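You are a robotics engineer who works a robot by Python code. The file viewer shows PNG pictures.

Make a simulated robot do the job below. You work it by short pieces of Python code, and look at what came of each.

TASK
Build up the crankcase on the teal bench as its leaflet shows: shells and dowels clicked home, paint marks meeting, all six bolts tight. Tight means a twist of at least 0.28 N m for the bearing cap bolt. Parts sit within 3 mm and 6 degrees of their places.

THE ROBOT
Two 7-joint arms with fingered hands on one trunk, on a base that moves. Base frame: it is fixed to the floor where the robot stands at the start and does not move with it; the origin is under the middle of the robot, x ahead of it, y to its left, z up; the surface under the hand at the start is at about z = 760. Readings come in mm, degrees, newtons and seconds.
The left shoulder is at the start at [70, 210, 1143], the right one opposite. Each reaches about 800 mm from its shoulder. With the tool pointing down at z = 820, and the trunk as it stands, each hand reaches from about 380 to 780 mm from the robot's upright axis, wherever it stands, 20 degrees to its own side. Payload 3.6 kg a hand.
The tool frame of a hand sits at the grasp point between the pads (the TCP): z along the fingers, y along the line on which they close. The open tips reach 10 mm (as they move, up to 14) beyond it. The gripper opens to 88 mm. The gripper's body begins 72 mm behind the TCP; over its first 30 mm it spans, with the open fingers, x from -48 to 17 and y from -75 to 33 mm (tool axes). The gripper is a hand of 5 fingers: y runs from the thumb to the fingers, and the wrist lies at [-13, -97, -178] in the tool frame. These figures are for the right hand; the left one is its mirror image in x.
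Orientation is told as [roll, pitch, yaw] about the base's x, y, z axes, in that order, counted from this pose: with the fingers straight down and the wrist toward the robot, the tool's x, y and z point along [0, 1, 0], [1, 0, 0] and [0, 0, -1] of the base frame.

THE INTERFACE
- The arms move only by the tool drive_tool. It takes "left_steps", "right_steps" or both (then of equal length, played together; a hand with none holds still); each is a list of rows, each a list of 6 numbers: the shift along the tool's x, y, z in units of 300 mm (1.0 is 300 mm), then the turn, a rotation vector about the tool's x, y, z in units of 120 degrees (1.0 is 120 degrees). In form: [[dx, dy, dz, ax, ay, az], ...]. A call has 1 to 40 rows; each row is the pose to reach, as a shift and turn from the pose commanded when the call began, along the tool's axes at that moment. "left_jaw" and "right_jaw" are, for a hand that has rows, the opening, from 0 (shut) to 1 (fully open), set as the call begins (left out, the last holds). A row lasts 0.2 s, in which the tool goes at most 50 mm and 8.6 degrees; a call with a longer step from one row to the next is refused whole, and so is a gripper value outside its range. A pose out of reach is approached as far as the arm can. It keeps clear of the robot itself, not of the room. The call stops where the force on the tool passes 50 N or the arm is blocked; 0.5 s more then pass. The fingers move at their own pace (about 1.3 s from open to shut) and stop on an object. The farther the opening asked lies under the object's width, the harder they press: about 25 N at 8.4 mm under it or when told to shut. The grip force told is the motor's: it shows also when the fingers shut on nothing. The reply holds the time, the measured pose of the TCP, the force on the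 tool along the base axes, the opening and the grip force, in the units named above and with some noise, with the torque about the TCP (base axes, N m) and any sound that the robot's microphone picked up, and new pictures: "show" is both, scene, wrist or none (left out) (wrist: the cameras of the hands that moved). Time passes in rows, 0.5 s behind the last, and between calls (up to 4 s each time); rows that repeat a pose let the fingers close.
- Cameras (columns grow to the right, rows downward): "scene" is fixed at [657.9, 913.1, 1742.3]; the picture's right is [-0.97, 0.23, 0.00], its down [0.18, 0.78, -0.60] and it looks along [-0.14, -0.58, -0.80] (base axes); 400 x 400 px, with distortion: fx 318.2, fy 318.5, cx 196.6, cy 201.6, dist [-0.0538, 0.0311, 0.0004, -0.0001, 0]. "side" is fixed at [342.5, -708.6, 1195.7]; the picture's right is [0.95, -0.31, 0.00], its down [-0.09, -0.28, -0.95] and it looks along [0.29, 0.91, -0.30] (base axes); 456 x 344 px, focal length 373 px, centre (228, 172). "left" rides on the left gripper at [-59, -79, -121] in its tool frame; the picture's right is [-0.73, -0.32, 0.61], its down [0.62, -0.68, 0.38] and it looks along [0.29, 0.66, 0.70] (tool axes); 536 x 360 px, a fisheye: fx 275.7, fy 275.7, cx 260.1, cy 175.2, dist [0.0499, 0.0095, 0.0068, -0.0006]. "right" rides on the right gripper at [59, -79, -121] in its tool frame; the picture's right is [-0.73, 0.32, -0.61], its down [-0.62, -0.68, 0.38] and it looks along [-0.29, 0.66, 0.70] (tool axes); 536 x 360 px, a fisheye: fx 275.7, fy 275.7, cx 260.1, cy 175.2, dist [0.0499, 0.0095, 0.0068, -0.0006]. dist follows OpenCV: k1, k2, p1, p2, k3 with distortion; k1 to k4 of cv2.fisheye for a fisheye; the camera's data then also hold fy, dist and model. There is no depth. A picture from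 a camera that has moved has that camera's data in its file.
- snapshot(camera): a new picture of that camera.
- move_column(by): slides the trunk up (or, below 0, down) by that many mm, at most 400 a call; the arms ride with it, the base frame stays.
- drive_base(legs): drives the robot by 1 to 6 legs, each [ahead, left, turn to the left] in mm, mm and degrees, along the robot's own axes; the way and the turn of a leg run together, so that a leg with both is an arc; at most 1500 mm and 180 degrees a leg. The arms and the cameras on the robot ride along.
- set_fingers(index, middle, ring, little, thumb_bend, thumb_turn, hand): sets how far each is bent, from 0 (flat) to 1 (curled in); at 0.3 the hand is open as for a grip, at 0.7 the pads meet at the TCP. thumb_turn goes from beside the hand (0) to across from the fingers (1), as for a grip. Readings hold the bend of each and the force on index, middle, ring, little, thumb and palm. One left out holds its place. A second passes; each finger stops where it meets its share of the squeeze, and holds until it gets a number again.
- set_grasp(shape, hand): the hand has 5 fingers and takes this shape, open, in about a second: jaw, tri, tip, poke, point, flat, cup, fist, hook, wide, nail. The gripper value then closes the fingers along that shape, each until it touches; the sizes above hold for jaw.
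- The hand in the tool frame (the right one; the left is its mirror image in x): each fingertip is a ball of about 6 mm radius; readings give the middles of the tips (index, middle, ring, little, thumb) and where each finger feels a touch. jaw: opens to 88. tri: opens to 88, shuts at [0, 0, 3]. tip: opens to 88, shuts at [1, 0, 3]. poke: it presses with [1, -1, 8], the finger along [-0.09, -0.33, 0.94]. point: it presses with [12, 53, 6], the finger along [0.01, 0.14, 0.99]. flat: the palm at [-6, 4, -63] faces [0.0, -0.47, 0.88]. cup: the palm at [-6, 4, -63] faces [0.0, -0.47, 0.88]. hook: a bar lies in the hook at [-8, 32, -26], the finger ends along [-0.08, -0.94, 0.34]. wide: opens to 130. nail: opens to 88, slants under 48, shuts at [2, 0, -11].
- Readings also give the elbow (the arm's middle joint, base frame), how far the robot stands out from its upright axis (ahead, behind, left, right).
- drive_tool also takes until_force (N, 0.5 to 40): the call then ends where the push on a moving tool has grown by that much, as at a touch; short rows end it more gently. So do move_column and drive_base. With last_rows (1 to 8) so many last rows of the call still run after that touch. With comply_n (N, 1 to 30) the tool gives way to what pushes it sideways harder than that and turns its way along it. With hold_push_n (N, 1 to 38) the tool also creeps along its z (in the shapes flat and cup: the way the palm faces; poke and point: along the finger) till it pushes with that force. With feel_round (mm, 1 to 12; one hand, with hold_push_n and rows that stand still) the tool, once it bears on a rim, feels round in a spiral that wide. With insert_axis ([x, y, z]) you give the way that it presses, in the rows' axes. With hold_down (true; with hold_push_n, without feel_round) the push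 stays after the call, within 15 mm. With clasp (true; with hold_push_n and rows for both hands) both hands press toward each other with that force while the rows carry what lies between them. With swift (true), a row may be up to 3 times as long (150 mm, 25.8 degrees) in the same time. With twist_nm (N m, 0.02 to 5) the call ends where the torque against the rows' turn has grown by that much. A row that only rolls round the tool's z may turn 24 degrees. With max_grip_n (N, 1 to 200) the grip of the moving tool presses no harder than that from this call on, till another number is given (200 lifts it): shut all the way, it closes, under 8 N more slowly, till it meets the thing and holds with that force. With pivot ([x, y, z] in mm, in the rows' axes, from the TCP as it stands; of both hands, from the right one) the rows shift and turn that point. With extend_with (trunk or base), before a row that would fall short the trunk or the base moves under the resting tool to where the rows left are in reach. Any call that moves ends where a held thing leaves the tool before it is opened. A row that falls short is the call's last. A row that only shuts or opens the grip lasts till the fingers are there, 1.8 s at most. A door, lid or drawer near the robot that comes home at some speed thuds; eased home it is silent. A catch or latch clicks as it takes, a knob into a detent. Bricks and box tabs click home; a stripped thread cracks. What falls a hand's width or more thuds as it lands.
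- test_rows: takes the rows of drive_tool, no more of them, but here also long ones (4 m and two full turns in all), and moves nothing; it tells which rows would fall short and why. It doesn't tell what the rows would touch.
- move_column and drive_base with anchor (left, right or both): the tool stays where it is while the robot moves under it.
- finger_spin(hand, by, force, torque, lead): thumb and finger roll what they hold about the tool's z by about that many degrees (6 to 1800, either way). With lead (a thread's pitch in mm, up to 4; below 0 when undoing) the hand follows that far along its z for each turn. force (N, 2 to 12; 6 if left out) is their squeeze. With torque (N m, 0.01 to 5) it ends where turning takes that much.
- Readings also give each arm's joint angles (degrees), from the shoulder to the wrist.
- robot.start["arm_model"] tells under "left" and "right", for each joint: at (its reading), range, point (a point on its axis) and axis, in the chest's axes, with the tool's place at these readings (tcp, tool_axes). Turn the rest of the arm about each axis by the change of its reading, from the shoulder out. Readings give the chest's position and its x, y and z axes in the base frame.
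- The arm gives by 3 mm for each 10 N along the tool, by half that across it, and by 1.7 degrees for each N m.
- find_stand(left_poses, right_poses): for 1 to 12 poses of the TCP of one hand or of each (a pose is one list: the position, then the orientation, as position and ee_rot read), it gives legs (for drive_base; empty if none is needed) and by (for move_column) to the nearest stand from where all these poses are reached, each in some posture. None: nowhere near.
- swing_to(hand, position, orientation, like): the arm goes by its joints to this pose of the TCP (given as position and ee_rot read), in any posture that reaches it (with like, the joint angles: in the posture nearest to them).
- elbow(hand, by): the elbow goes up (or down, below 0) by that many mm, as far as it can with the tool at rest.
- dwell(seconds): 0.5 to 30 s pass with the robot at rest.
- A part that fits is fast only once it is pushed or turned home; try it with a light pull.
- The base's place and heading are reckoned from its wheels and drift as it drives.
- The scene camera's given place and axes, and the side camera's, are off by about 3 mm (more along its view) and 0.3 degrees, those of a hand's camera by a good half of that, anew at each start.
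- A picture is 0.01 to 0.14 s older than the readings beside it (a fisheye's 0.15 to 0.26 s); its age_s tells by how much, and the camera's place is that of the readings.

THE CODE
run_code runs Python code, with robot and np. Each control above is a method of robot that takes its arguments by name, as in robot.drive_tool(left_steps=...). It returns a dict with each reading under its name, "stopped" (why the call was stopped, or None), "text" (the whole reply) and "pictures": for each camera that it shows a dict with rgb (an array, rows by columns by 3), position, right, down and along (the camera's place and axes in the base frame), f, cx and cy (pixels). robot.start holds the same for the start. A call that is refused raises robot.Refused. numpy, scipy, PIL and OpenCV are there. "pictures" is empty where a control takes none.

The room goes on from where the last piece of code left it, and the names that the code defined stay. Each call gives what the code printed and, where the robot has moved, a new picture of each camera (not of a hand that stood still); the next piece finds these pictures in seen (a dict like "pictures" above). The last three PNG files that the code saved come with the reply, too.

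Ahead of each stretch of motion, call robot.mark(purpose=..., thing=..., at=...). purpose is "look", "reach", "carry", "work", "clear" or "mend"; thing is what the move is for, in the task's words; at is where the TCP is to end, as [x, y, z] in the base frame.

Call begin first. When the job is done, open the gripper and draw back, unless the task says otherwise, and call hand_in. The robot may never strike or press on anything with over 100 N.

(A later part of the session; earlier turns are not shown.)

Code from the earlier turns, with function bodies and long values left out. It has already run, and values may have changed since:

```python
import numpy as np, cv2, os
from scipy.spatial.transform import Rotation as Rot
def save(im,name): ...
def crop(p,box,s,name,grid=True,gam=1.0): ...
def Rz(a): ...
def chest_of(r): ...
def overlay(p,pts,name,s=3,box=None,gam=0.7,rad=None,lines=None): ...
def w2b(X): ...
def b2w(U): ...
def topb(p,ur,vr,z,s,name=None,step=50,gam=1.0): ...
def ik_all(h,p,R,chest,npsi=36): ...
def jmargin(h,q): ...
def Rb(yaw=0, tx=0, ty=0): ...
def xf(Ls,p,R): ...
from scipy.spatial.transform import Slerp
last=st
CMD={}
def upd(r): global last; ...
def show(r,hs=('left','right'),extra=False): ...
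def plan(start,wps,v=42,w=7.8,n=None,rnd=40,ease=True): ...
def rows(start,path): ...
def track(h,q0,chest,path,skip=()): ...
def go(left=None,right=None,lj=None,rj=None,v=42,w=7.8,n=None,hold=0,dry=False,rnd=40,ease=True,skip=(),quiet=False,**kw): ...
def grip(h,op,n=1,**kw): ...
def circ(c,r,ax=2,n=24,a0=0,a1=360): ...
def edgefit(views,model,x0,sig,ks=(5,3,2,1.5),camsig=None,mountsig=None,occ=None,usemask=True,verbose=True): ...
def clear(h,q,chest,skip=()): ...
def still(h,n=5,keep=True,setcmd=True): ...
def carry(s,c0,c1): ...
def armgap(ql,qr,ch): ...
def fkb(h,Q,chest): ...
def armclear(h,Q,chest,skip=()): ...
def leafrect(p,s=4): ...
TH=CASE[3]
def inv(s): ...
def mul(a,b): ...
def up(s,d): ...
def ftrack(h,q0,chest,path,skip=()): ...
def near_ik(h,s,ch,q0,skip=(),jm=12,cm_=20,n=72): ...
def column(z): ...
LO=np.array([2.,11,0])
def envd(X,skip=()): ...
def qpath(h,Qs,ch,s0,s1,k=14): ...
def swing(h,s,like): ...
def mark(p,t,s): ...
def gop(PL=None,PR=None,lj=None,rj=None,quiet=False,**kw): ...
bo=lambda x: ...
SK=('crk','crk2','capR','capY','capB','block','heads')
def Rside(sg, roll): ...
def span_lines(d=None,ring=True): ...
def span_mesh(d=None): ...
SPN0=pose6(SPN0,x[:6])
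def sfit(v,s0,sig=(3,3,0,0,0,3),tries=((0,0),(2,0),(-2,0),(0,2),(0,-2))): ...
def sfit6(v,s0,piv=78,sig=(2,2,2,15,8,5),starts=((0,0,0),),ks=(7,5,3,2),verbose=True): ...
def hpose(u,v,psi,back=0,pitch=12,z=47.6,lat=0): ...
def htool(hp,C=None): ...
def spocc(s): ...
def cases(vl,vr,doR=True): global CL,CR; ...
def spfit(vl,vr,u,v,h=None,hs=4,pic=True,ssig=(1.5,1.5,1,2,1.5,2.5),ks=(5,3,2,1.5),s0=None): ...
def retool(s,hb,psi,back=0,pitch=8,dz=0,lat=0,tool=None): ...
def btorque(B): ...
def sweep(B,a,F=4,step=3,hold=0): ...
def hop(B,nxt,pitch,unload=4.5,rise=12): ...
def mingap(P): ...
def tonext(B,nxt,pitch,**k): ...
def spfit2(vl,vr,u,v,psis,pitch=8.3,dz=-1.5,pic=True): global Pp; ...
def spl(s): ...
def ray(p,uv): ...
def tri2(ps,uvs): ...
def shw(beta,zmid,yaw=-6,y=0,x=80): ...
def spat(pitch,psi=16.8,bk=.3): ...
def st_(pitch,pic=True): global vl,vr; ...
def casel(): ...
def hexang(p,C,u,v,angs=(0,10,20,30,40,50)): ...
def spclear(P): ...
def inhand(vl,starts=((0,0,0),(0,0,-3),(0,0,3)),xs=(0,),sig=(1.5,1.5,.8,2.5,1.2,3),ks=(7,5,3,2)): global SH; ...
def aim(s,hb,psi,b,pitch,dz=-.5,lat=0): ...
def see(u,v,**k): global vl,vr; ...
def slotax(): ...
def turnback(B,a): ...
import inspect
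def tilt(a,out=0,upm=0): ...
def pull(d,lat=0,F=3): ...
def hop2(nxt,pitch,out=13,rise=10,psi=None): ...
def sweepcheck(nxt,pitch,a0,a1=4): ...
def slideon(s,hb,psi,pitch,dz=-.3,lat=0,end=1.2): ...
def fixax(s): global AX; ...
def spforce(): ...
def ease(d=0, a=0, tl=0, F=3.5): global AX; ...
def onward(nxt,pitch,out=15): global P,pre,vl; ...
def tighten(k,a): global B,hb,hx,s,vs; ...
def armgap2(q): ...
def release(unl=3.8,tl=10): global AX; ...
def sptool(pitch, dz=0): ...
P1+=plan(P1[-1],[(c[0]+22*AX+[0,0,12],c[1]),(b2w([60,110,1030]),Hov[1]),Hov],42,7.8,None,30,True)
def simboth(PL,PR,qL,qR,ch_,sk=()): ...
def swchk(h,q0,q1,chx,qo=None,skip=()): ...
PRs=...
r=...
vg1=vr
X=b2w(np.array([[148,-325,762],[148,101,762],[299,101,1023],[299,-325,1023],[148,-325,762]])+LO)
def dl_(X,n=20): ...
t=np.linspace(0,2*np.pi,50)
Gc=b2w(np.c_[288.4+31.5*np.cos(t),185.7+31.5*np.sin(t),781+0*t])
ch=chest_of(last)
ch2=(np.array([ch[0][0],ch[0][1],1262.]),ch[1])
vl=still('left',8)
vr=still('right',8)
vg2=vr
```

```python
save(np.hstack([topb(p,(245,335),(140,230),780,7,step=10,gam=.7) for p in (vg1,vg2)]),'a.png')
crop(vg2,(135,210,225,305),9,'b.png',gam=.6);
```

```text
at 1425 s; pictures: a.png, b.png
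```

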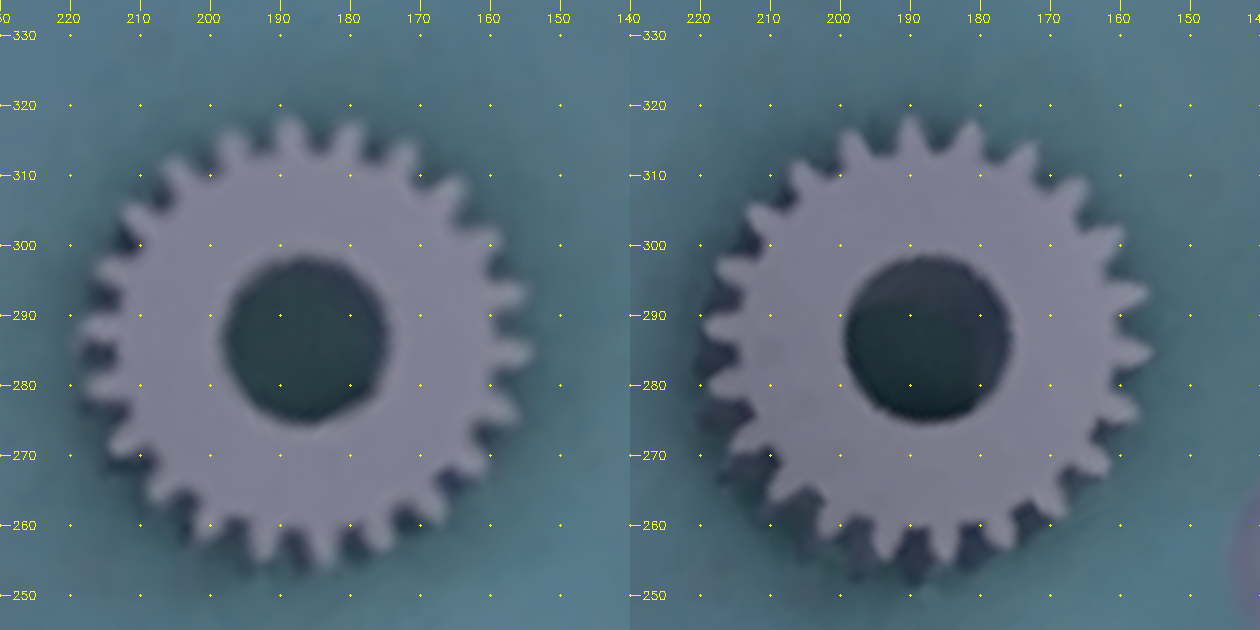

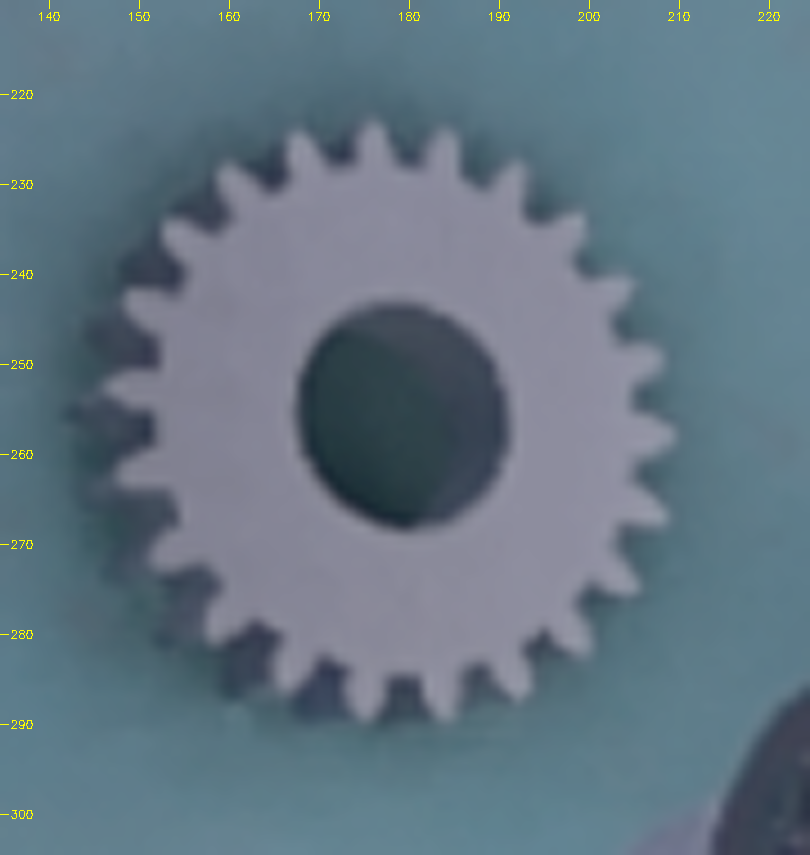

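```python
def gear_outline(ph,rt=32,rr=27):
    L=[]
    for i in range(22):
        a=ph+i*360/22;pt=lambda r,d:[r*np.cos(np.radians(a+d)),r*np.sin(np.radians(a+d)),0]
        L+=[np.array([pt(rr+.6,-4.6),pt(rt-.6,-1.9)]),np.array([pt(rr+.6,4.6),pt(rt-.6,1.9)])]
    return L
def gm0(x):
    c=np.array([x[0],x[1],760.7+x[2]]);c0=np.array([x[0],x[1],760.7])
    return [b2w(circ(c,x[3],2,36))]+[b2w(circ(c0,x[3],2,14,-95,15))]+[b2w(l+c) for l in gear_outline(x[4],x[5],x[5]-5)]
x,vs_,_=edgefit([vg2],gm0,[286.5,187.3,18,12,4.5,32],[2,2,4,.5,3,1],ks=(3,2,1.5))
save(overlay(vg2,None,None,9,(135,210,225,305),gam=.6,lines=gm0(x)),'a.png');GEAR=x
```

```text
fit [287.2  187.03  17.35  12.2    4.62  32.62] sd [0.43 0.33 1.23 0.13 0.26 0.37] [(93, 0.09)]
at 1425 s; pictures: a.png
```

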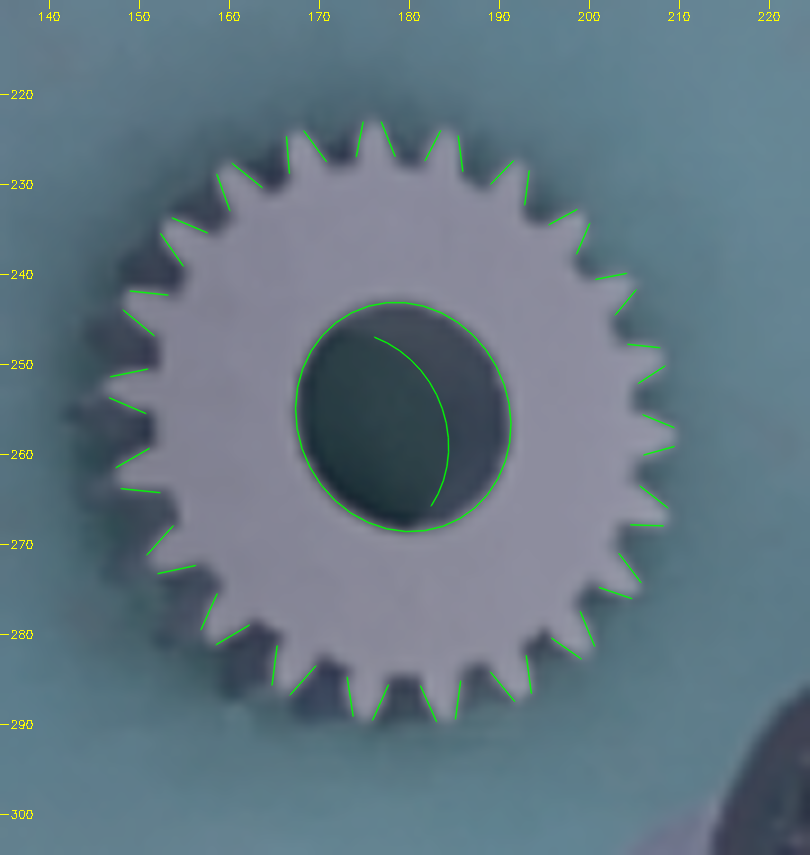

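```python
T1=sptool(15.8,4);T1=(T1[0]+b2w([1.5,0,0])-b2w([0,0,0]),T1[1]);print(w2b(T1[0]).round(1))
T2=(np.r_[T1[0][:2],772.6],T1[1])
mark('carry','spanner',T2)
go(left=[T1],quiet=True)
r=gop(PL=[up(T1,-(T1[0][2]-772.6)*f) for f in (.25,.5,.75,1,1,1)],until_force=4)
vl=still('left',6)
```

```text
[ -6.  185.  790.7]
t 1428.1 stopped: None
left pos [417.  474.7 772.3] bench [ -4.8 185.3 772.3] rot [0.0, -1.5, -92.7] F [0.8, 0.2, -1.6] T [-0.04, 0.03, -0.03] w 5.6 gf 9.7 ff [7.0, 1.5, 2.0, 0.1, 10.7, 0.0] 
   q [43.0, 37.8, -87.6, 95.9, 88.8, -52.5, -76.2] clear 38.0 bench
   left_mean force : [0.15, 0.24, -0.74]
   left_touch : [[-4.8, 5.3, 4.0], [8.0, 2.8, 2.8], [22.3, 0.1, -0.4], None, [1.1, -9.5, 2.3]]
   right_mean force : [-0.22, -0.14, 0.32]
   left joints allow a turn about the tool's z of : [170.0, -160.0]
at 1429 s; pictures: scene, left, side
```

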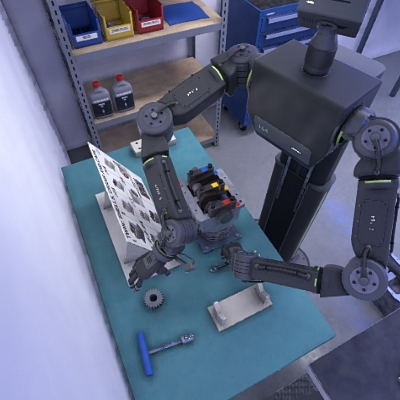

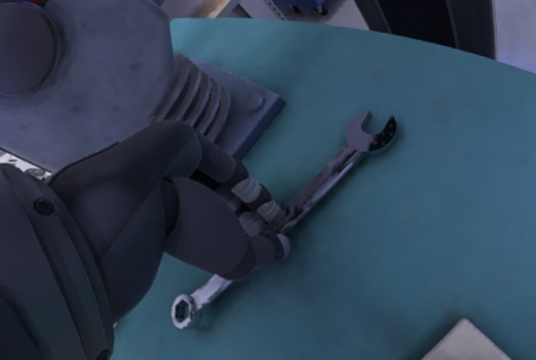

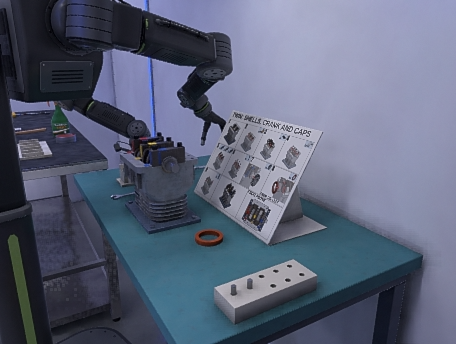

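```python
PK=(b2w([-35,235,885]),CMD['left'][1])
Pl=[CMD['left']]*2+plan(CMD['left'],[up(CMD['left'],45),PK],rnd=25)
print(track('left',last['left_joint angles'],chest_of(last),Pl))
mark('clear','spanner',PK)
r=gop(PL=Pl,lj=.3,max_grip_n=200)
vl=still('left',6)
save(overlay(vl,None,None,2.2,None,gam=.7,lines=xf(span_lines(),*SPN0)),'a.png')
```

```text
{'worst': (37, 'bench', 1), 'jm': 21, 'err': np.float64(0.2), 'q': array([ 50.,  55., -83., 118.,  94., -60., -70.])}
t 1431.8 stopped: None
left pos [376.3 517.  884.9] bench [-35.5 235.4 884.9] rot [0.2, -1.5, -92.7] F [-0.4, 0.0, 0.5] T [-0.02, 0.02, 0.01] w 25.8 gf 0.1 ff [0.0, 0.0, 0.0, 0.1, 0.1, 0.0] 
   q [50.5, 55.4, -83.6, 118.7, 93.7, -59.3, -69.3] clear 82.0 crk2
   left joints allow a turn about the tool's z of : [190.0, -110.0]
at 1432 s; pictures: scene, left, side, a.png
```

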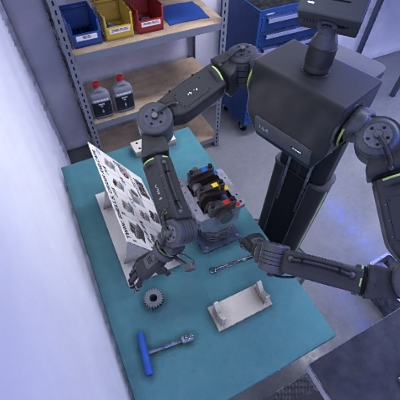

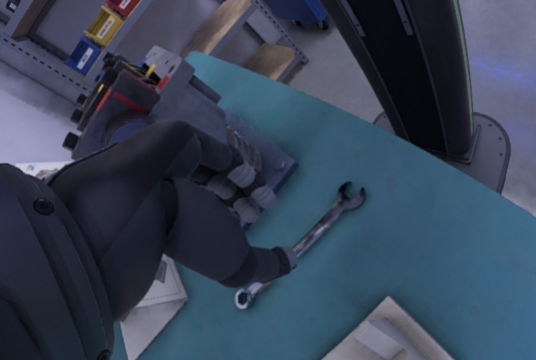

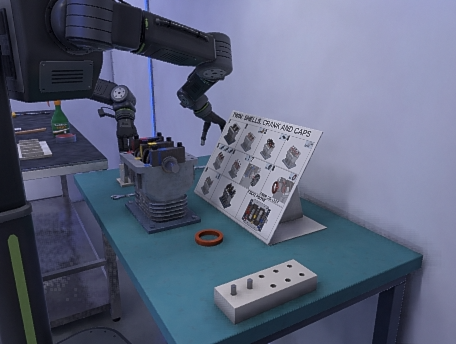

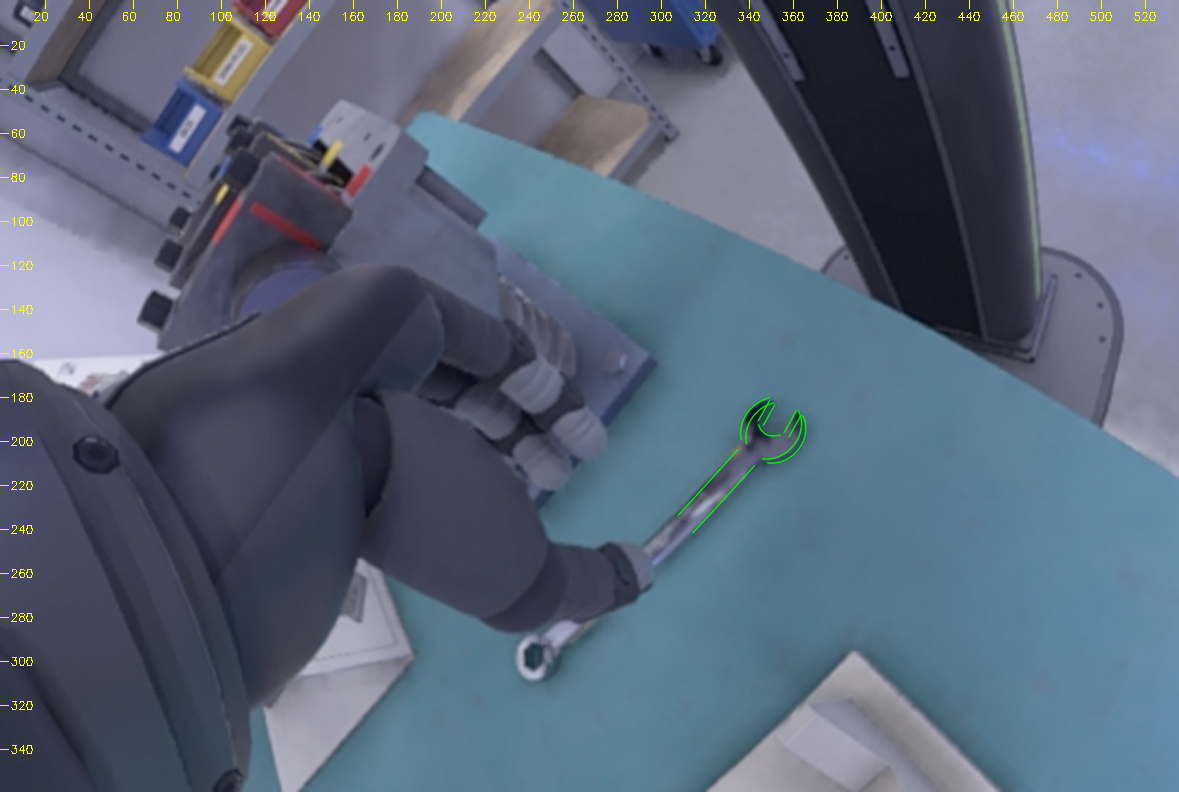

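```python
print(last['right_fingertips'])
def ggear(z,c=GEAR[:2],yaw=0,x=-3):
    R=Rb(yaw);return (b2w([c[0],c[1],z])-R@[x,0,0],R)
t=ggear(797)
go(right=[t],dry=True,skip=('gear',))
mark('reach','gear',ggear(775))
go(right=[t],rj=.93,max_grip_n=200)
vr=still('right',8);vg3=vr;print(last['right_fingertips'])
x,_,_=edgefit([vg3],gm0,GEAR,[2,2,1.5,.1,1,.2],ks=(4,3,2,1.5))
save(overlay(vg3,None,None,4,(130,130,360,330),gam=.6,lines=gm0(x)),'a.png')
```

```text
[[4.2, 49.1, 2.1], [-8.9, 50.2, 3.9], [-23.5, 51.1, 1.9], [-36.2, 46.4, -15.9], [0.7, -49.8, 1.3]]
right 5 {'worst': (30, 'leaf', 4), 'jm': 14, 'err': np.float64(0.2), 'q': array([  67.,    1., -112.,   52.,   39.,  -56.,   98.])}
every row is in reach
right fingertips at the last pose, as now bent (base frame): [[747.0, 558.0, 795.0], [751.0, 544.0, 795.0], [755.0, 531.0, 797.0], [754.0, 517.0, 814.0], [652.0, 531.0, 796.0]]
t 1433.8 stopped: None
right pos [700.4 543.4 797.4] bench [286.8 191.6 797.4] rot [-0.3, 0.0, 12.4] F [-0.3, 0.2, 0.4] T [-0.02, 0.03, 0.02] w 79.4 gf 0.0 ff [0.0, 0.1, 0.0, 0.0, 0.1, 0.0] 
   q [66.9, 1.5, -112.4, 53.2, 39.0, -56.3, 98.8] clear 30.0 leaf
   right joints allow a turn about the tool's z of : [30.0, -50.0]
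[[5.1, 46.5, 3.1], [-9.1, 47.4, 3.1], [-23.1, 46.7, 1.1], [-35.3, 44.6, -13.7], [0.2, -47.0, 1.7]]
fit [287.24 187.47  17.55  12.26   4.56  32.63] sd [0.32 0.24 0.55 0.07 0.24 0.17] [(75, 0.12)]
at 1434 s; pictures: scene, right, side, a.png
```

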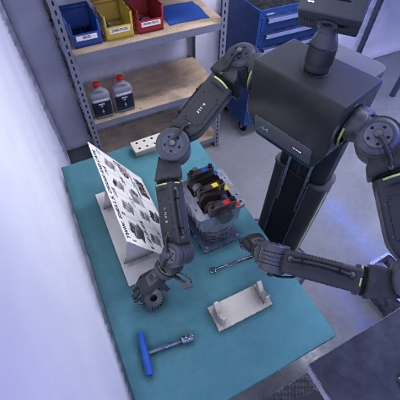

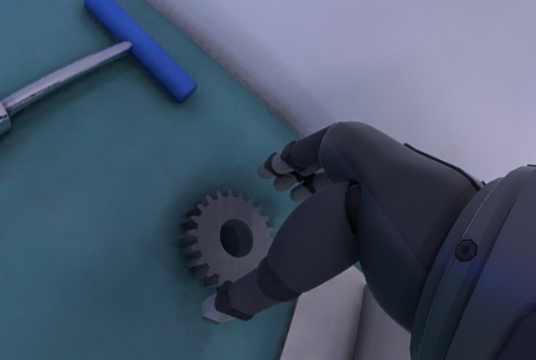

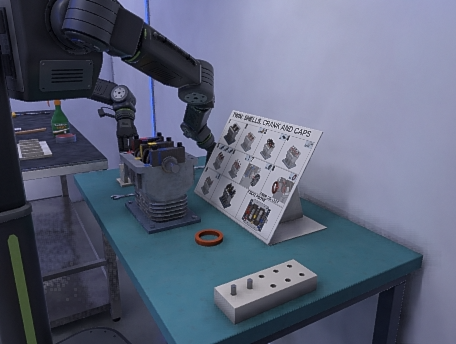

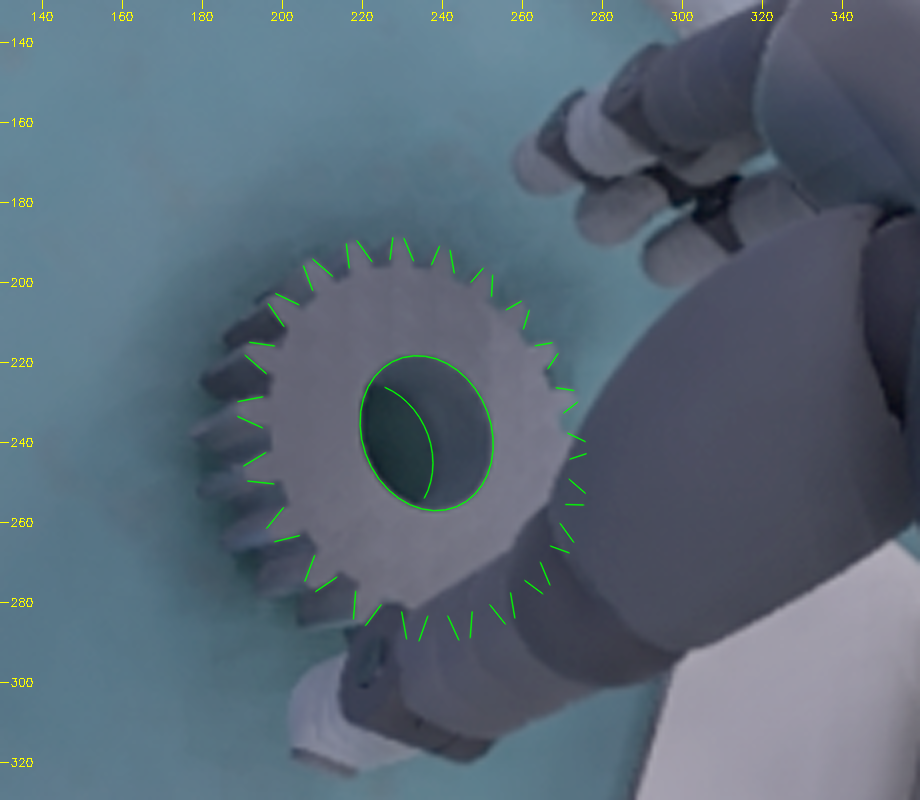

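```python
GEAR=x;t=ggear(773.6,GEAR[:2])
r=go(right=[t],until_force=4,ease=False)
r=grip('right',0.0);print(r['right_fingertips'],r.get('right_touch'))
vr=still('right',8)
x,_,_=edgefit([vr],gm0,GEAR,[2,2,1,.1,4,.2],ks=(5,3,2,1.5))
save(overlay(vr,None,None,4,(130,130,360,330),gam=.6,lines=gm0(x)),'a.png');show(last,['right'])
```

```text
t 1435.8 stopped: None
right pos [700.2 542.  774.1] bench [286.3 190.3 774.1] rot [-0.4, -0.1, 12.4] F [-0.1, 0.4, 0.2] T [-0.01, -0.01, -0.01] w 79.4 gf 0.0 ff [0.0, 0.1, 0.1, 0.1, 0.0, 0.0] 
   q [63.5, -1.1, -112.4, 46.3, 37.9, -52.9, 97.8] clear 19.0 gear
   right joints allow a turn about the tool's z of : [20.0, -50.0]
t 1437.7 stopped: None
right pos [700.2 542.1 774.1] bench [286.3 190.4 774.1] rot [-0.5, 0.1, 12.4] F [0.8, 0.1, 0.0] T [-0.01, 0.05, 0.03] w 48.6 gf 25.0 ff [14.2, 8.0, 2.1, 0.0, 24.2, 0.0] 
   q [63.5, -1.1, -112.4, 46.3, 37.9, -52.8, 97.7] clear 19.0 gear
   tips [[5.3, 34.6, 2.9], [-10.1, 36.2, 3.2], [-23.3, 29.7, -0.3], [-34.9, 27.5, -7.8], [0.5, -31.7, 3.1]] bend [0.44, 0.43, 0.49, 0.5, 0.52, 0.99]
   left_mean force : [-0.06, 0.22, 0.05]
   right_mean force : [0.14, 0.1, 0.08]
   right_touch : [[5.3, 31.2, 2.3], [-9.9, 33.1, 3.1], [-21.2, 26.1, -0.1], None, [1.9, -28.8, 3.6]]
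   right joints allow a turn about the tool's z of : [20.0, -50.0]
[[5.3, 34.6, 2.9], [-10.1, 36.2, 3.2], [-23.3, 29.7, -0.3], [-34.9, 27.5, -7.8], [0.5, -31.7, 3.1]] [[5.3, 31.2, 2.3], [-9.9, 33.1, 3.1], [-21.2, 26.1, -0.1], None, [1.9, -28.8, 3.6]]
fit [287.17 188.06  17.66  12.27   3.27  32.64] sd [0.37 0.27 0.5  0.08 0.39 0.18] [(50, 0.11)]
t 1438.2 stopped: None
right pos [700.3 542.  774.1] bench [286.4 190.3 774.1] rot [-0.3, 0.0, 12.5] F [0.5, -0.3, 0.4] T [0.04, 0.06, 0.01] w 48.7 gf 24.5 ff [14.2, 8.0, 2.3, 0.0, 24.3, 0.0] 
   q [63.5, -1.1, -112.4, 46.3, 38.0, -52.8, 97.6] clear 19.0 gear
   left_mean force : [-0.09, 0.13, -0.12]
   right_mean force : [0.86, -0.85, 0.08]
   right_touch : [[4.0, 31.2, 3.1], [-8.7, 33.0, 3.0], [-21.0, 25.1, 0.9], None, [0.4, -28.3, 2.7]]
   _dw : True
at 1438 s; pictures: scene, right, side, a.png
```

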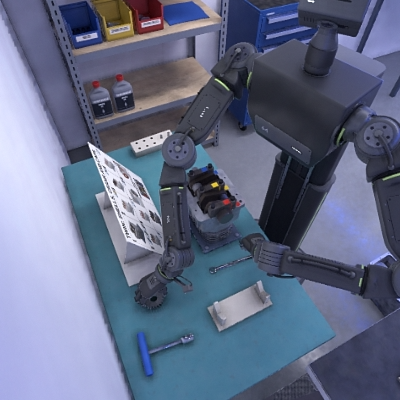

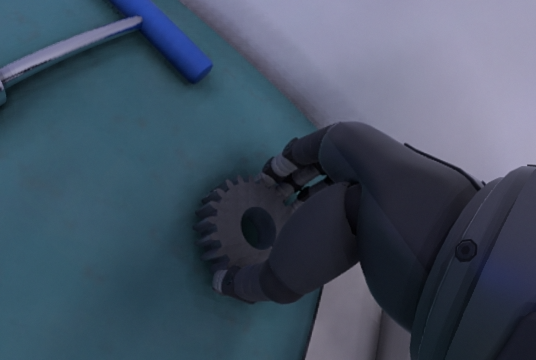

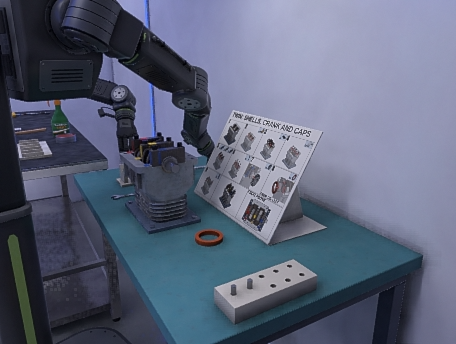

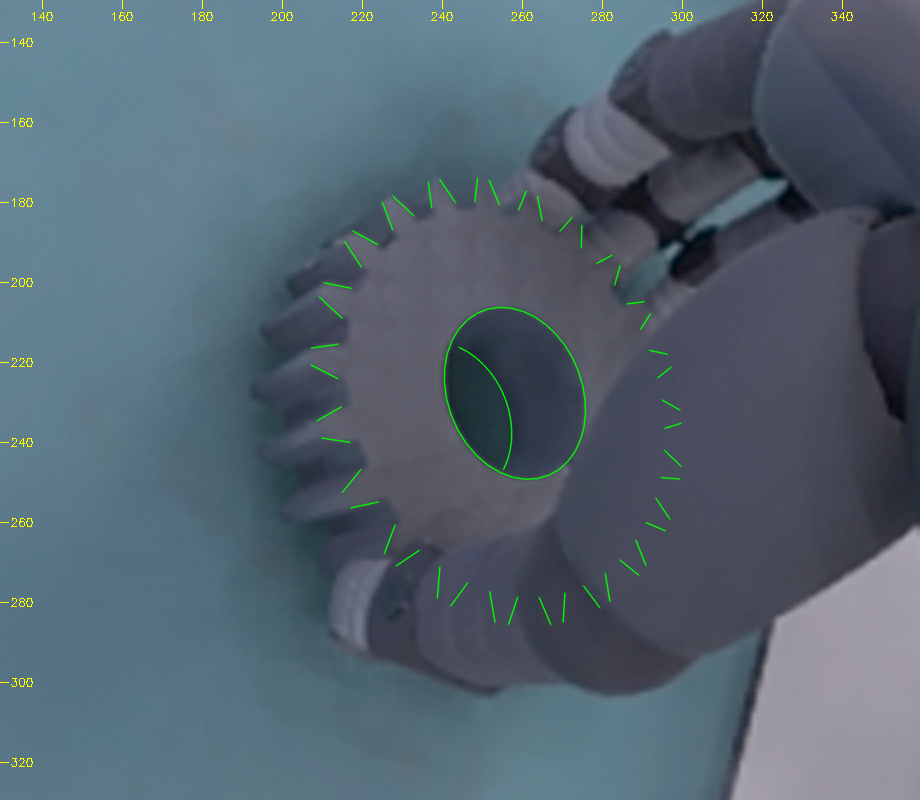

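```python
FL=np.diag([1.,-1,-1])
gpose=(b2w([x[0],x[1],760.7+x[2]]),Rz(TH+x[4])@FL);GTH=17.7
GT=mul(inv(vr['fused']),gpose);print(GT[0].round(1),Rot.from_matrix(GT[1]).as_euler('zyx',degrees=True).round(1))
ch=chest_of(last);ch2=(np.array([ch[0][0],ch[0][1],1398.]),ch[1]);q0=np.array(last['right_joint angles']);c1=carry(CMD['right'],ch,ch2)
def gtool(v,roll,du=0,dz=0):
    R=Rside(1,roll);return (b2w([du,v,930+dz])-R@GT[0],R)
for roll in (20,45,60,80):
    Q=ik_all('right',*gtool(-105,roll),ch2,72)
    if not len(Q): print(roll,None);continue
    m=jmargin('right',Q);c=armclear('right',Q,ch2,SK);i=np.argsort(-np.minimum(m,c/2))[:3];print(roll,[(Q[k].round().tolist(),round(m[k]),round(c[k])) for k in i])
for roll in (45,60):
  for mid in ([150,-20,1090],[120,-20,1080]):
    t=gtool(-150,roll);Rm=Slerp([0,1],Rot.from_matrix([c1[1],t[1]]))
    W=[(b2w([265,200,1000]),c1[1]),(b2w([215,150,1070]),Rm(.12).as_matrix()),(b2w(mid),Rm(.4).as_matrix()),(b2w([30,-165,1030]),Rm(.85).as_matrix()),t]
    Pg=plan(c1,W,rnd=50);a=ftrack('right',q0,ch2,Pg,SK[:0]);print(roll,mid,{k:v for k,v in a.items() if k!='Q'});print(a['Q'][::3].round())
```

```text
[-2.3  0.4 -4.6] [86.8  0.2  0. ]
20 [([-30.0, 52.0, -38.0, 88.0, 24.0, 44.0, 106.0], 36, 144), ([-26.0, 54.0, -44.0, 88.0, 31.0, 45.0, 102.0], 36, 144), ([-22.0, 56.0, -51.0, 88.0, 37.0, 47.0, 98.0], 34, 144)]
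45 [([-14.0, 65.0, -61.0, 98.0, 45.0, 33.0, 115.0], 46, 151), ([-6.0, 67.0, -72.0, 98.0, 52.0, 36.0, 110.0], 45, 151), ([-22.0, 63.0, -51.0, 98.0, 37.0, 30.0, 120.0], 44, 151)]
60 [([16.0, 71.0, -97.0, 101.0, 57.0, 31.0, 122.0], 43, 157), ([5.0, 71.0, -83.0, 101.0, 50.0, 28.0, 127.0], 43, 157), ([16.0, 71.0, -97.0, 101.0, -123.0, -31.0, -58.0], 41, 157)]
80 [([-31.0, 61.0, -29.0, 102.0, -44.0, 25.0, -134.0], 35, 163), ([-34.0, 58.0, -23.0, 102.0, 128.0, -28.0, 52.0], 32, 163), ([-34.0, 58.0, -23.0, 102.0, -52.0, 28.0, -128.0], 32, 163)]
45 [150, -20, 1090] {'q': array([  47.,   61., -147.,   93.,   78.,   64.,  103.]), 'jm': 0, 'c': 111, 'hc': 34, 'err': np.float64(52.8), 'n': 19}
[[  66.    1. -112.   52.   38.  -56.   99.]
 [  78.   16. -108.   87.   41.  -71.  109.]
 [  78.   43. -104.  118.   37.  -68.  121.]
 [  71.   74. -105.  133.   31.  -46.  125.]
 [  60.   92. -113.  131.   -3.  -11.  159.]
 [  68.   87. -147.  113.   63.   34.  100.]
 [  47.   61. -147.   93.   78.   64.  103.]]
45 [120, -20, 1080] {'q': array([  47.,   61., -147.,   93.,   78.,   64.,  103.]), 'jm': 0, 'c': 111, 'hc': 34, 'err': np.float64(61.9), 'n': 19}
[[  66.    1. -112.   52.   38.  -56.   98.]
 [  78.   16. -108.   88.   41.  -71.  109.]
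 [  78.   42. -105.  120.   36.  -69.  123.]
 [  69.   73. -107.  137.   25.  -49.  130.]
 [  58.   92. -114.  132.  -11.  -13.  164.]
 [  69.   87. -147.  114.   62.   34.  100.]
 [  47.   61. -147.   93.   78.   64.  103.]]
60 [150, -20, 1090] {'q': array([ -7.,  73., -71.,  96.,  37.,  33., 139.]), 'jm': 8, 'c': 111, 'hc': 34, 'err': np.float64(0.7), 'n': 19}
[[  66.    1. -112.   52.   38.  -56.   98.]
 [  78.   16. -107.   88.   42.  -71.  109.]
 [  78.   43. -103.  118.   42.  -69.  120.]
 [  71.   74. -103.  132.   42.  -47.  122.]
 [  60.   92. -110.  130.   45.  -15.  122.]
 [  -6.   91.  -67.  115.   46.   22.  127.]
 [  -7.   73.  -71.   96.   37.   33.  139.]]
60 [120, -20, 1080] {'q': array([  24.,   73., -109.,   96.,   54.,   39.,  128.]), 'jm': 8, 'c': 111, 'hc': 34, 'err': np.float64(0.4), 'n': 19}
[[  66.    1. -112.   52.   38.  -56.   98.]
 [  78.   16. -107.   88.   42.  -72.  109.]
 [  78.   43. -104.  120.   40.  -70.  123.]
 [  69.   74. -104.  136.   36.  -50.  127.]
 [  60.   92. -111.  132.   35.  -15.  129.]
 [  31.   91. -103.  116.   45.   21.  128.]
 [  24.   73. -109.   96.   54.   39.  128.]]
at 1438 s; pictures: none, as the robot has not moved
```

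```python
Wm=(b2w([205,150,1065]),c1[1]);Pm=plan(c1,[(b2w([270,200,990]),c1[1]),Wm],rnd=50);a=ftrack('right',q0,ch2,Pm);print({k:v for k,v in a.items() if k!='Q'})
qLp=np.array(last['left_joint angles'])
for roll in (50,):
    t=gtool(-165,roll);qT=near_ik('right',t,ch2,np.array([15,70,-95,98,55,35,120.]));print(qT.round())
    swchk('right',a['Q'][-1],qT,ch2,qLp)
    print('direct');swchk('right',q0,qT,ch2,qLp)
```

```text
{'q': array([  85.,   18., -113.,  101.,   43.,  -79.,  113.]), 'jm': 2, 'c': 109, 'hc': 33, 'err': np.float64(0.6), 'n': 7}
[  7.  73. -90.  93.  50.  44. 121.]
[ 205.  150. 1065.] off line 0 94 leaf 91
[ 182.  147. 1021.] off line 40 79 leaf 104
[158. 142. 985.] off line 73 75 leaf 109
[135. 133. 957.] off line 98 72 case 119
[113. 120. 934.] off line 115 38 case 134
[ 95. 102. 917.] off line 125 11 case 158
[ 78.  79. 905.] off line 127 -10 case 186
[ 64.  50. 897.] off line 122 -23 case2 215
[ 51.  15. 894.] off line 110 -37 case2 244
[ 39. -25. 895.] off line 92 -29 case2 277
[ 27. -68. 902.] off line 67 -18 crk2 313
[  15. -114.  914.] off line 36 15 crk2 350
[   3. -160.  933.] off line 0 61 crk2 389
direct
[284. 189. 911.] off line 0 29 leaf 133
[252. 166. 865.] off line 49 -4 leaf 145
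[217. 141. 829.] off line 89 -19 leaf 158
[182. 116. 804.] off line 118 -9 leaf 171
[148.  89. 789.] off line 137 -12 leaf 184
[116.  61. 783.] off line 147 -26 case 206
[ 89.  32. 785.] off line 148 -35 case 234
[ 66.   2. 795.] off line 140 -29 case2 268
[ 46. -30. 812.] off line 124 -36 case2 304
[ 31. -63. 835.] off line 102 -1 case2 336
[ 19. -96. 863.] off line 73 9 crk2 352
[   9. -129.  896.] off line 39 30 crk2 370
[   3. -160.  933.] off line 0 61 crk2 389
at 1438 s; pictures: none, as the robot has not moved
```

```python
mark('carry','gear',c1)
column(1398);show(last,['right'])
vr=still('right',6);ch=chest_of(last);q0=np.array(last['right_joint angles']);c1=CMD['right'];print(last['right_mean force'])
for roll in (55,60,65):
    t=gtool(-160,roll);Rm=Slerp([0,1],Rot.from_matrix([c1[1],t[1]]))
    W=[(b2w([268,200,1000]),c1[1]),(b2w([215,150,1068]),Rm(.12).as_matrix()),(b2w([140,-20,1085]),Rm(.4).as_matrix()),(b2w([30,-175,1030]),Rm(.85).as_matrix()),t]
    Pg=plan(c1,W,v=38,w=7,rnd=50);a=ftrack('right',q0,ch,Pg);print(roll,{k:v for k,v in a.items() if k!='Q'},min(armgap(qLp,q,ch) for q in a['Q']))
    print(robot.test_rows(right_steps=rows(c1,Pg))['text'][:300])
```

```text
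None [169.3, 269.2, 1395.3] 1440.5
t 1440.5 stopped: None
right pos [700.2 542.9 907.6] bench [286.5 191.2 907.6] rot [-0.3, 0.0, 12.4] F [0.0, -0.5, -3.9] T [0.0, -0.01, -0.05] w 48.0 gf 25.5 ff [13.5, 8.4, 3.2, 0.0, 25.2, 0.1] 
   q [64.1, -1.1, -113.4, 46.8, 38.7, -52.8, 98.3] clear 28.0 leaf
   right_touch : [[5.3, 32.7, 3.2], [-8.7, 32.1, 3.2], [-22.1, 26.2, 0.1], None, [-1.1, -28.7, 3.0]]
[-0.24, 0.13, -3.43]
55 {'q': array([  50.,   66., -146.,   95.,   72.,   55.,  114.]), 'jm': 1, 'c': 108, 'hc': 33, 'err': np.float64(0.8), 'n': 21} 116.21120331087312
every row is in reach
right fingertips at the last pose, as now bent (base frame): [[519.0, 151.0, 906.0], [507.0, 149.0, 897.0], [493.0, 143.0, 895.0], [486.0, 131.0, 887.0], [476.0, 142.0, 958.0]]
60 {'q': array([ -5.,  74., -74.,  96.,  39.,  35., 138.]), 'jm': 8, 'c': 108, 'hc': 33, 'err': np.float64(0.8), 'n': 21} 116.36265511993855
every row is in reach
right fingertips at the last pose, as now bent (base frame): [[516.0, 151.0, 904.0], [504.0, 148.0, 896.0], [490.0, 142.0, 895.0], [482.0, 130.0, 888.0], [479.0, 142.0, 959.0]]
65 {'q': array([ 111.,  116., -147.,  112.,  164.,  -24.,   -1.]), 'jm': 0, 'c': 108, 'hc': 33, 'err': np.float64(308.3), 'n': 21} 116.5277306660382
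right hand would fall short: row 18, 19, 20, 21 (row 18: joint 3, 5 at its end (1 is at the shoulder); short by 25.0 mm and 6.0 degrees; another posture of the arm reaches the last pose; with extend_with the robot looks for a place from which the rows are in reach)
right fingertips at the last pose,
at 1441 s; pictures: scene, right, left, side
```

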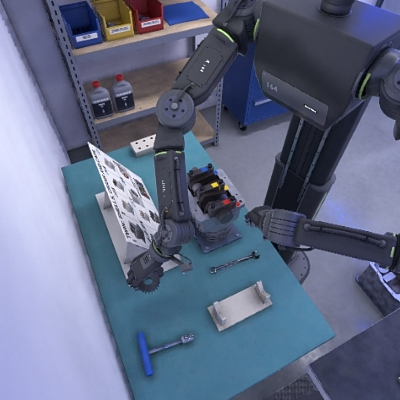

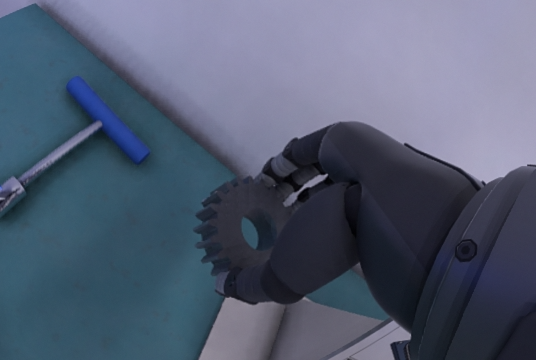

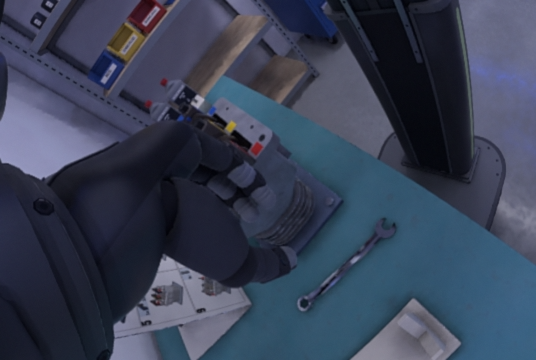

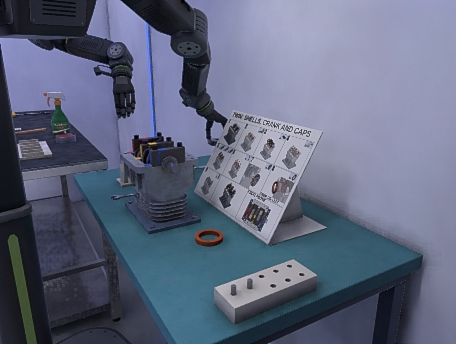

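```python
def gclear(P,skip=()):
    g=(1e9,'')
    X0=np.vstack([circ([0,0,z],33,2,16) for z in (0,GTH)])
    for t in P:
        s_=mul(t,GT);D=envd(X0@s_[1].T+s_[0],skip+('gear',));k=min(D,key=lambda k:D[k].min());g=min(g,(round(D[k].min()),k))
    return g
roll=55;t=gtool(-160,roll);Rm=Slerp([0,1],Rot.from_matrix([c1[1],t[1]]))
qT=near_ik('right',t,ch,np.array([15,72,-95,96,52,38,125.]));print(qT.round())
for end,f in (([60,-175,1050],.55),([50,-190,1040],.6),([70,-160,1070],.6)):
    W=[(b2w([268,200,1000]),c1[1]),(b2w([215,150,1068]),Rm(.12).as_matrix()),(b2w([150,-20,1085]),Rm(.35).as_matrix()),(b2w(end),Rm(f).as_matrix())]
    Pg=plan(c1,W,v=40,w=7,rnd=50);a=ftrack('right',q0,ch,Pg);print({k:v for k,v in a.items() if k!='Q'},gclear(Pg))
    Q=a['Q'][-1]+(qT-a['Q'][-1])*np.linspace(0,1,9)[:,None];p,R,_=fkb('right',Q,ch);print(w2b(p).round().tolist(),gclear(list(zip(p,R))),[round(clear('right',q,ch)[0]) for q in Q])
```

```text
[  8.  74. -90.  95.  49.  40. 126.]
{'q': array([  59.,  104., -111.,  131.,   50.,  -12.,   98.]), 'jm': 8, 'c': 109, 'hc': 33, 'err': np.float64(0.8), 'n': 16} (49, 'leaf')
[[60.0, -175.0, 1050.0], [63.0, -174.0, 1034.0], [63.0, -171.0, 1018.0], [60.0, -167.0, 1003.0], [55.0, -163.0, 987.0], [46.0, -159.0, 972.0], [35.0, -156.0, 958.0], [21.0, -155.0, 945.0], [3.0, -155.0, 933.0]] (18, 'crk2') [132, 120, 108, 95, 83, 70, 61, 56, 56]
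{'q': array([  40.,  103., -100.,  127.,   61.,   -0.,   91.]), 'jm': 8, 'c': 109, 'hc': 33, 'err': np.float64(0.9), 'n': 16} (49, 'leaf')
[[50.0, -190.0, 1040.0], [54.0, -187.0, 1025.0], [55.0, -183.0, 1010.0], [53.0, -179.0, 996.0], [49.0, -174.0, 982.0], [41.0, -169.0, 968.0], [31.0, -164.0, 955.0], [19.0, -159.0, 943.0], [3.0, -155.0, 933.0]] (18, 'crk2') [132, 121, 110, 99, 87, 75, 66, 60, 56]
{'q': array([  59.,  104., -108.,  132.,   66.,  -13.,   89.]), 'jm': 7, 'c': 109, 'hc': 33, 'err': np.float64(0.9), 'n': 15} (49, 'leaf')
[[70.0, -160.0, 1070.0], [77.0, -162.0, 1051.0], [80.0, -163.0, 1032.0], [79.0, -162.0, 1013.0], [73.0, -160.0, 995.0], [63.0, -158.0, 977.0], [47.0, -156.0, 960.0], [27.0, -155.0, 946.0], [3.0, -155.0, 933.0]] (18, 'crk2') [135, 125, 114, 101, 89, 74, 61, 56, 56]
at 1441 s; pictures: none, as the robot has not moved
```

```python
t=gtool(-166,roll);W=[(b2w([268,200,1000]),c1[1]),(b2w([215,150,1068]),Rm(.12).as_matrix()),(b2w([150,-20,1085]),Rm(.35).as_matrix()),(b2w([60,-178,1048]),Rm(.55).as_matrix())]
Pg=plan(c1,W,v=40,w=7,rnd=50);tx=robot.test_rows(right_steps=rows(c1,Pg))['text'];print(tx[:60]);assert tx.startswith('every')
mark('carry','gear',t)
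r=gop(PR=Pg)
ch=chest_of(last);qn=np.array(last['right_joint angles']);qT=near_ik('right',t,ch,np.array([15,72,-95,96,52,38,125.]))
Q=qn+(qT-qn)*np.linspace(0,1,13)[:,None];p,R,_=fkb('right',Q,ch);g=gclear(list(zip(p,R)));cl=min(clear('right',q,ch)[0] for q in Q);print(qT.round(),g,cl)
if g[0]>15 and cl>35 and not r['stopped']:
    swing('right',t,qT);vr=still('right',8)
```

```text
every row is in reach
right fingertips at the last pose, as 
t 1444.7 stopped: None
right pos [ 559.1  131.5 1047. ] bench [  60.4 -180.4 1047. ] rot [43.2, 29.8, -0.4] F [0.5, -0.4, -3.5] T [0.0, 0.01, -0.01] w 47.7 gf 25.6 ff [14.1, 8.0, 3.3, 0.0, 23.4, 0.0] 
   q [58.0, 104.1, -111.1, 130.2, 55.6, -10.5, 92.1] clear 136.0 crk2
   right_touch : [[5.0, 31.3, 3.4], [-9.8, 33.2, 3.4], [-20.9, 25.3, 0.3], None, [-0.3, -29.2, 4.0]]
   right joints allow a turn about the tool's z of : [150.0, -120.0]
[  7.  74. -90.  95.  48.  41. 128.] (24, 'crk2') 62.074883365491914
Traceback (most recent call last):
  File "code513", line 8, in <module>
    swing('right',t,qT);vr=still('right',8)
    ~~~~~^^^^^^^^^^^^^^
  File "code285", line 2, in swing
    r=upd(robot.swing_to(hand=h,position=[float(a) for a in s[0]],orientation=[float(a) for a in R2rpy(s[1])],like=[float(a) for a in like]));CMD[h]=s;CMD[h]=fuse(h);show(r,[h]);return r
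          ~~~~~~~~~~~~~~^^^^^^^^^^^^^^^^^^^^^^^^^^^^^^^^^^^^^^^^^^^^^^^^^^^^^^^^^^^^^^^^^^^^^^^^^^^^^^^^^^^^^^^^^^^^^^^^^^^^^^^^^^^^^^^^^^^^
Refused: it found no way there; nothing moved
at 1445 s; pictures: scene, right, side
```

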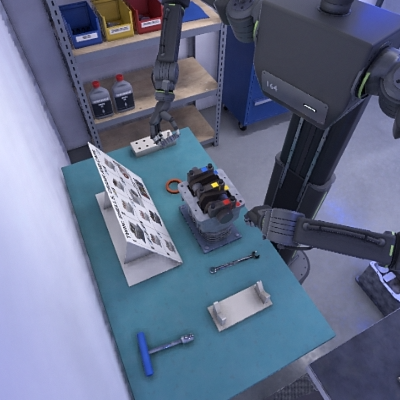

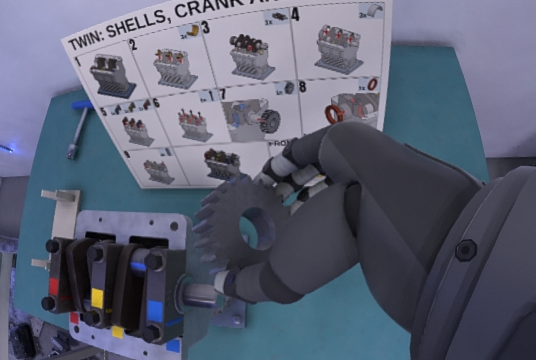

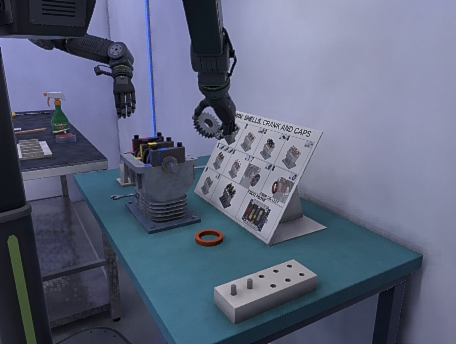

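```python
vr=still('right',8)
crop(vr,(205,60,395,190),7,'a.png',gam=1.)
c1=CMD['right'];qn=np.array(last['right_joint angles'])
Wq=qpath('right',[qn,qT],ch,c1,t,10);Pg=plan(c1,Wq,v=30,w=6.5,rnd=5);a=ftrack('right',qn,ch,Pg);print({k:v for k,v in a.items() if k!='Q'},gclear(Pg))
print(robot.test_rows(right_steps=rows(c1,Pg))['text'][:300])
```

```text
{'q': array([  19.,   74., -105.,   95.,   54.,   43.,  124.]), 'jm': 17, 'c': 125, 'hc': 62, 'err': np.float64(0.7), 'n': 9} (24, 'crk2')
every row is in reach
right fingertips at the last pose, as now bent (base frame): [[520.0, 148.0, 906.0], [508.0, 146.0, 897.0], [495.0, 140.0, 895.0], [487.0, 128.0, 887.0], [477.0, 139.0, 958.0]]
at 1445 s; pictures: scene, side, a.png
```

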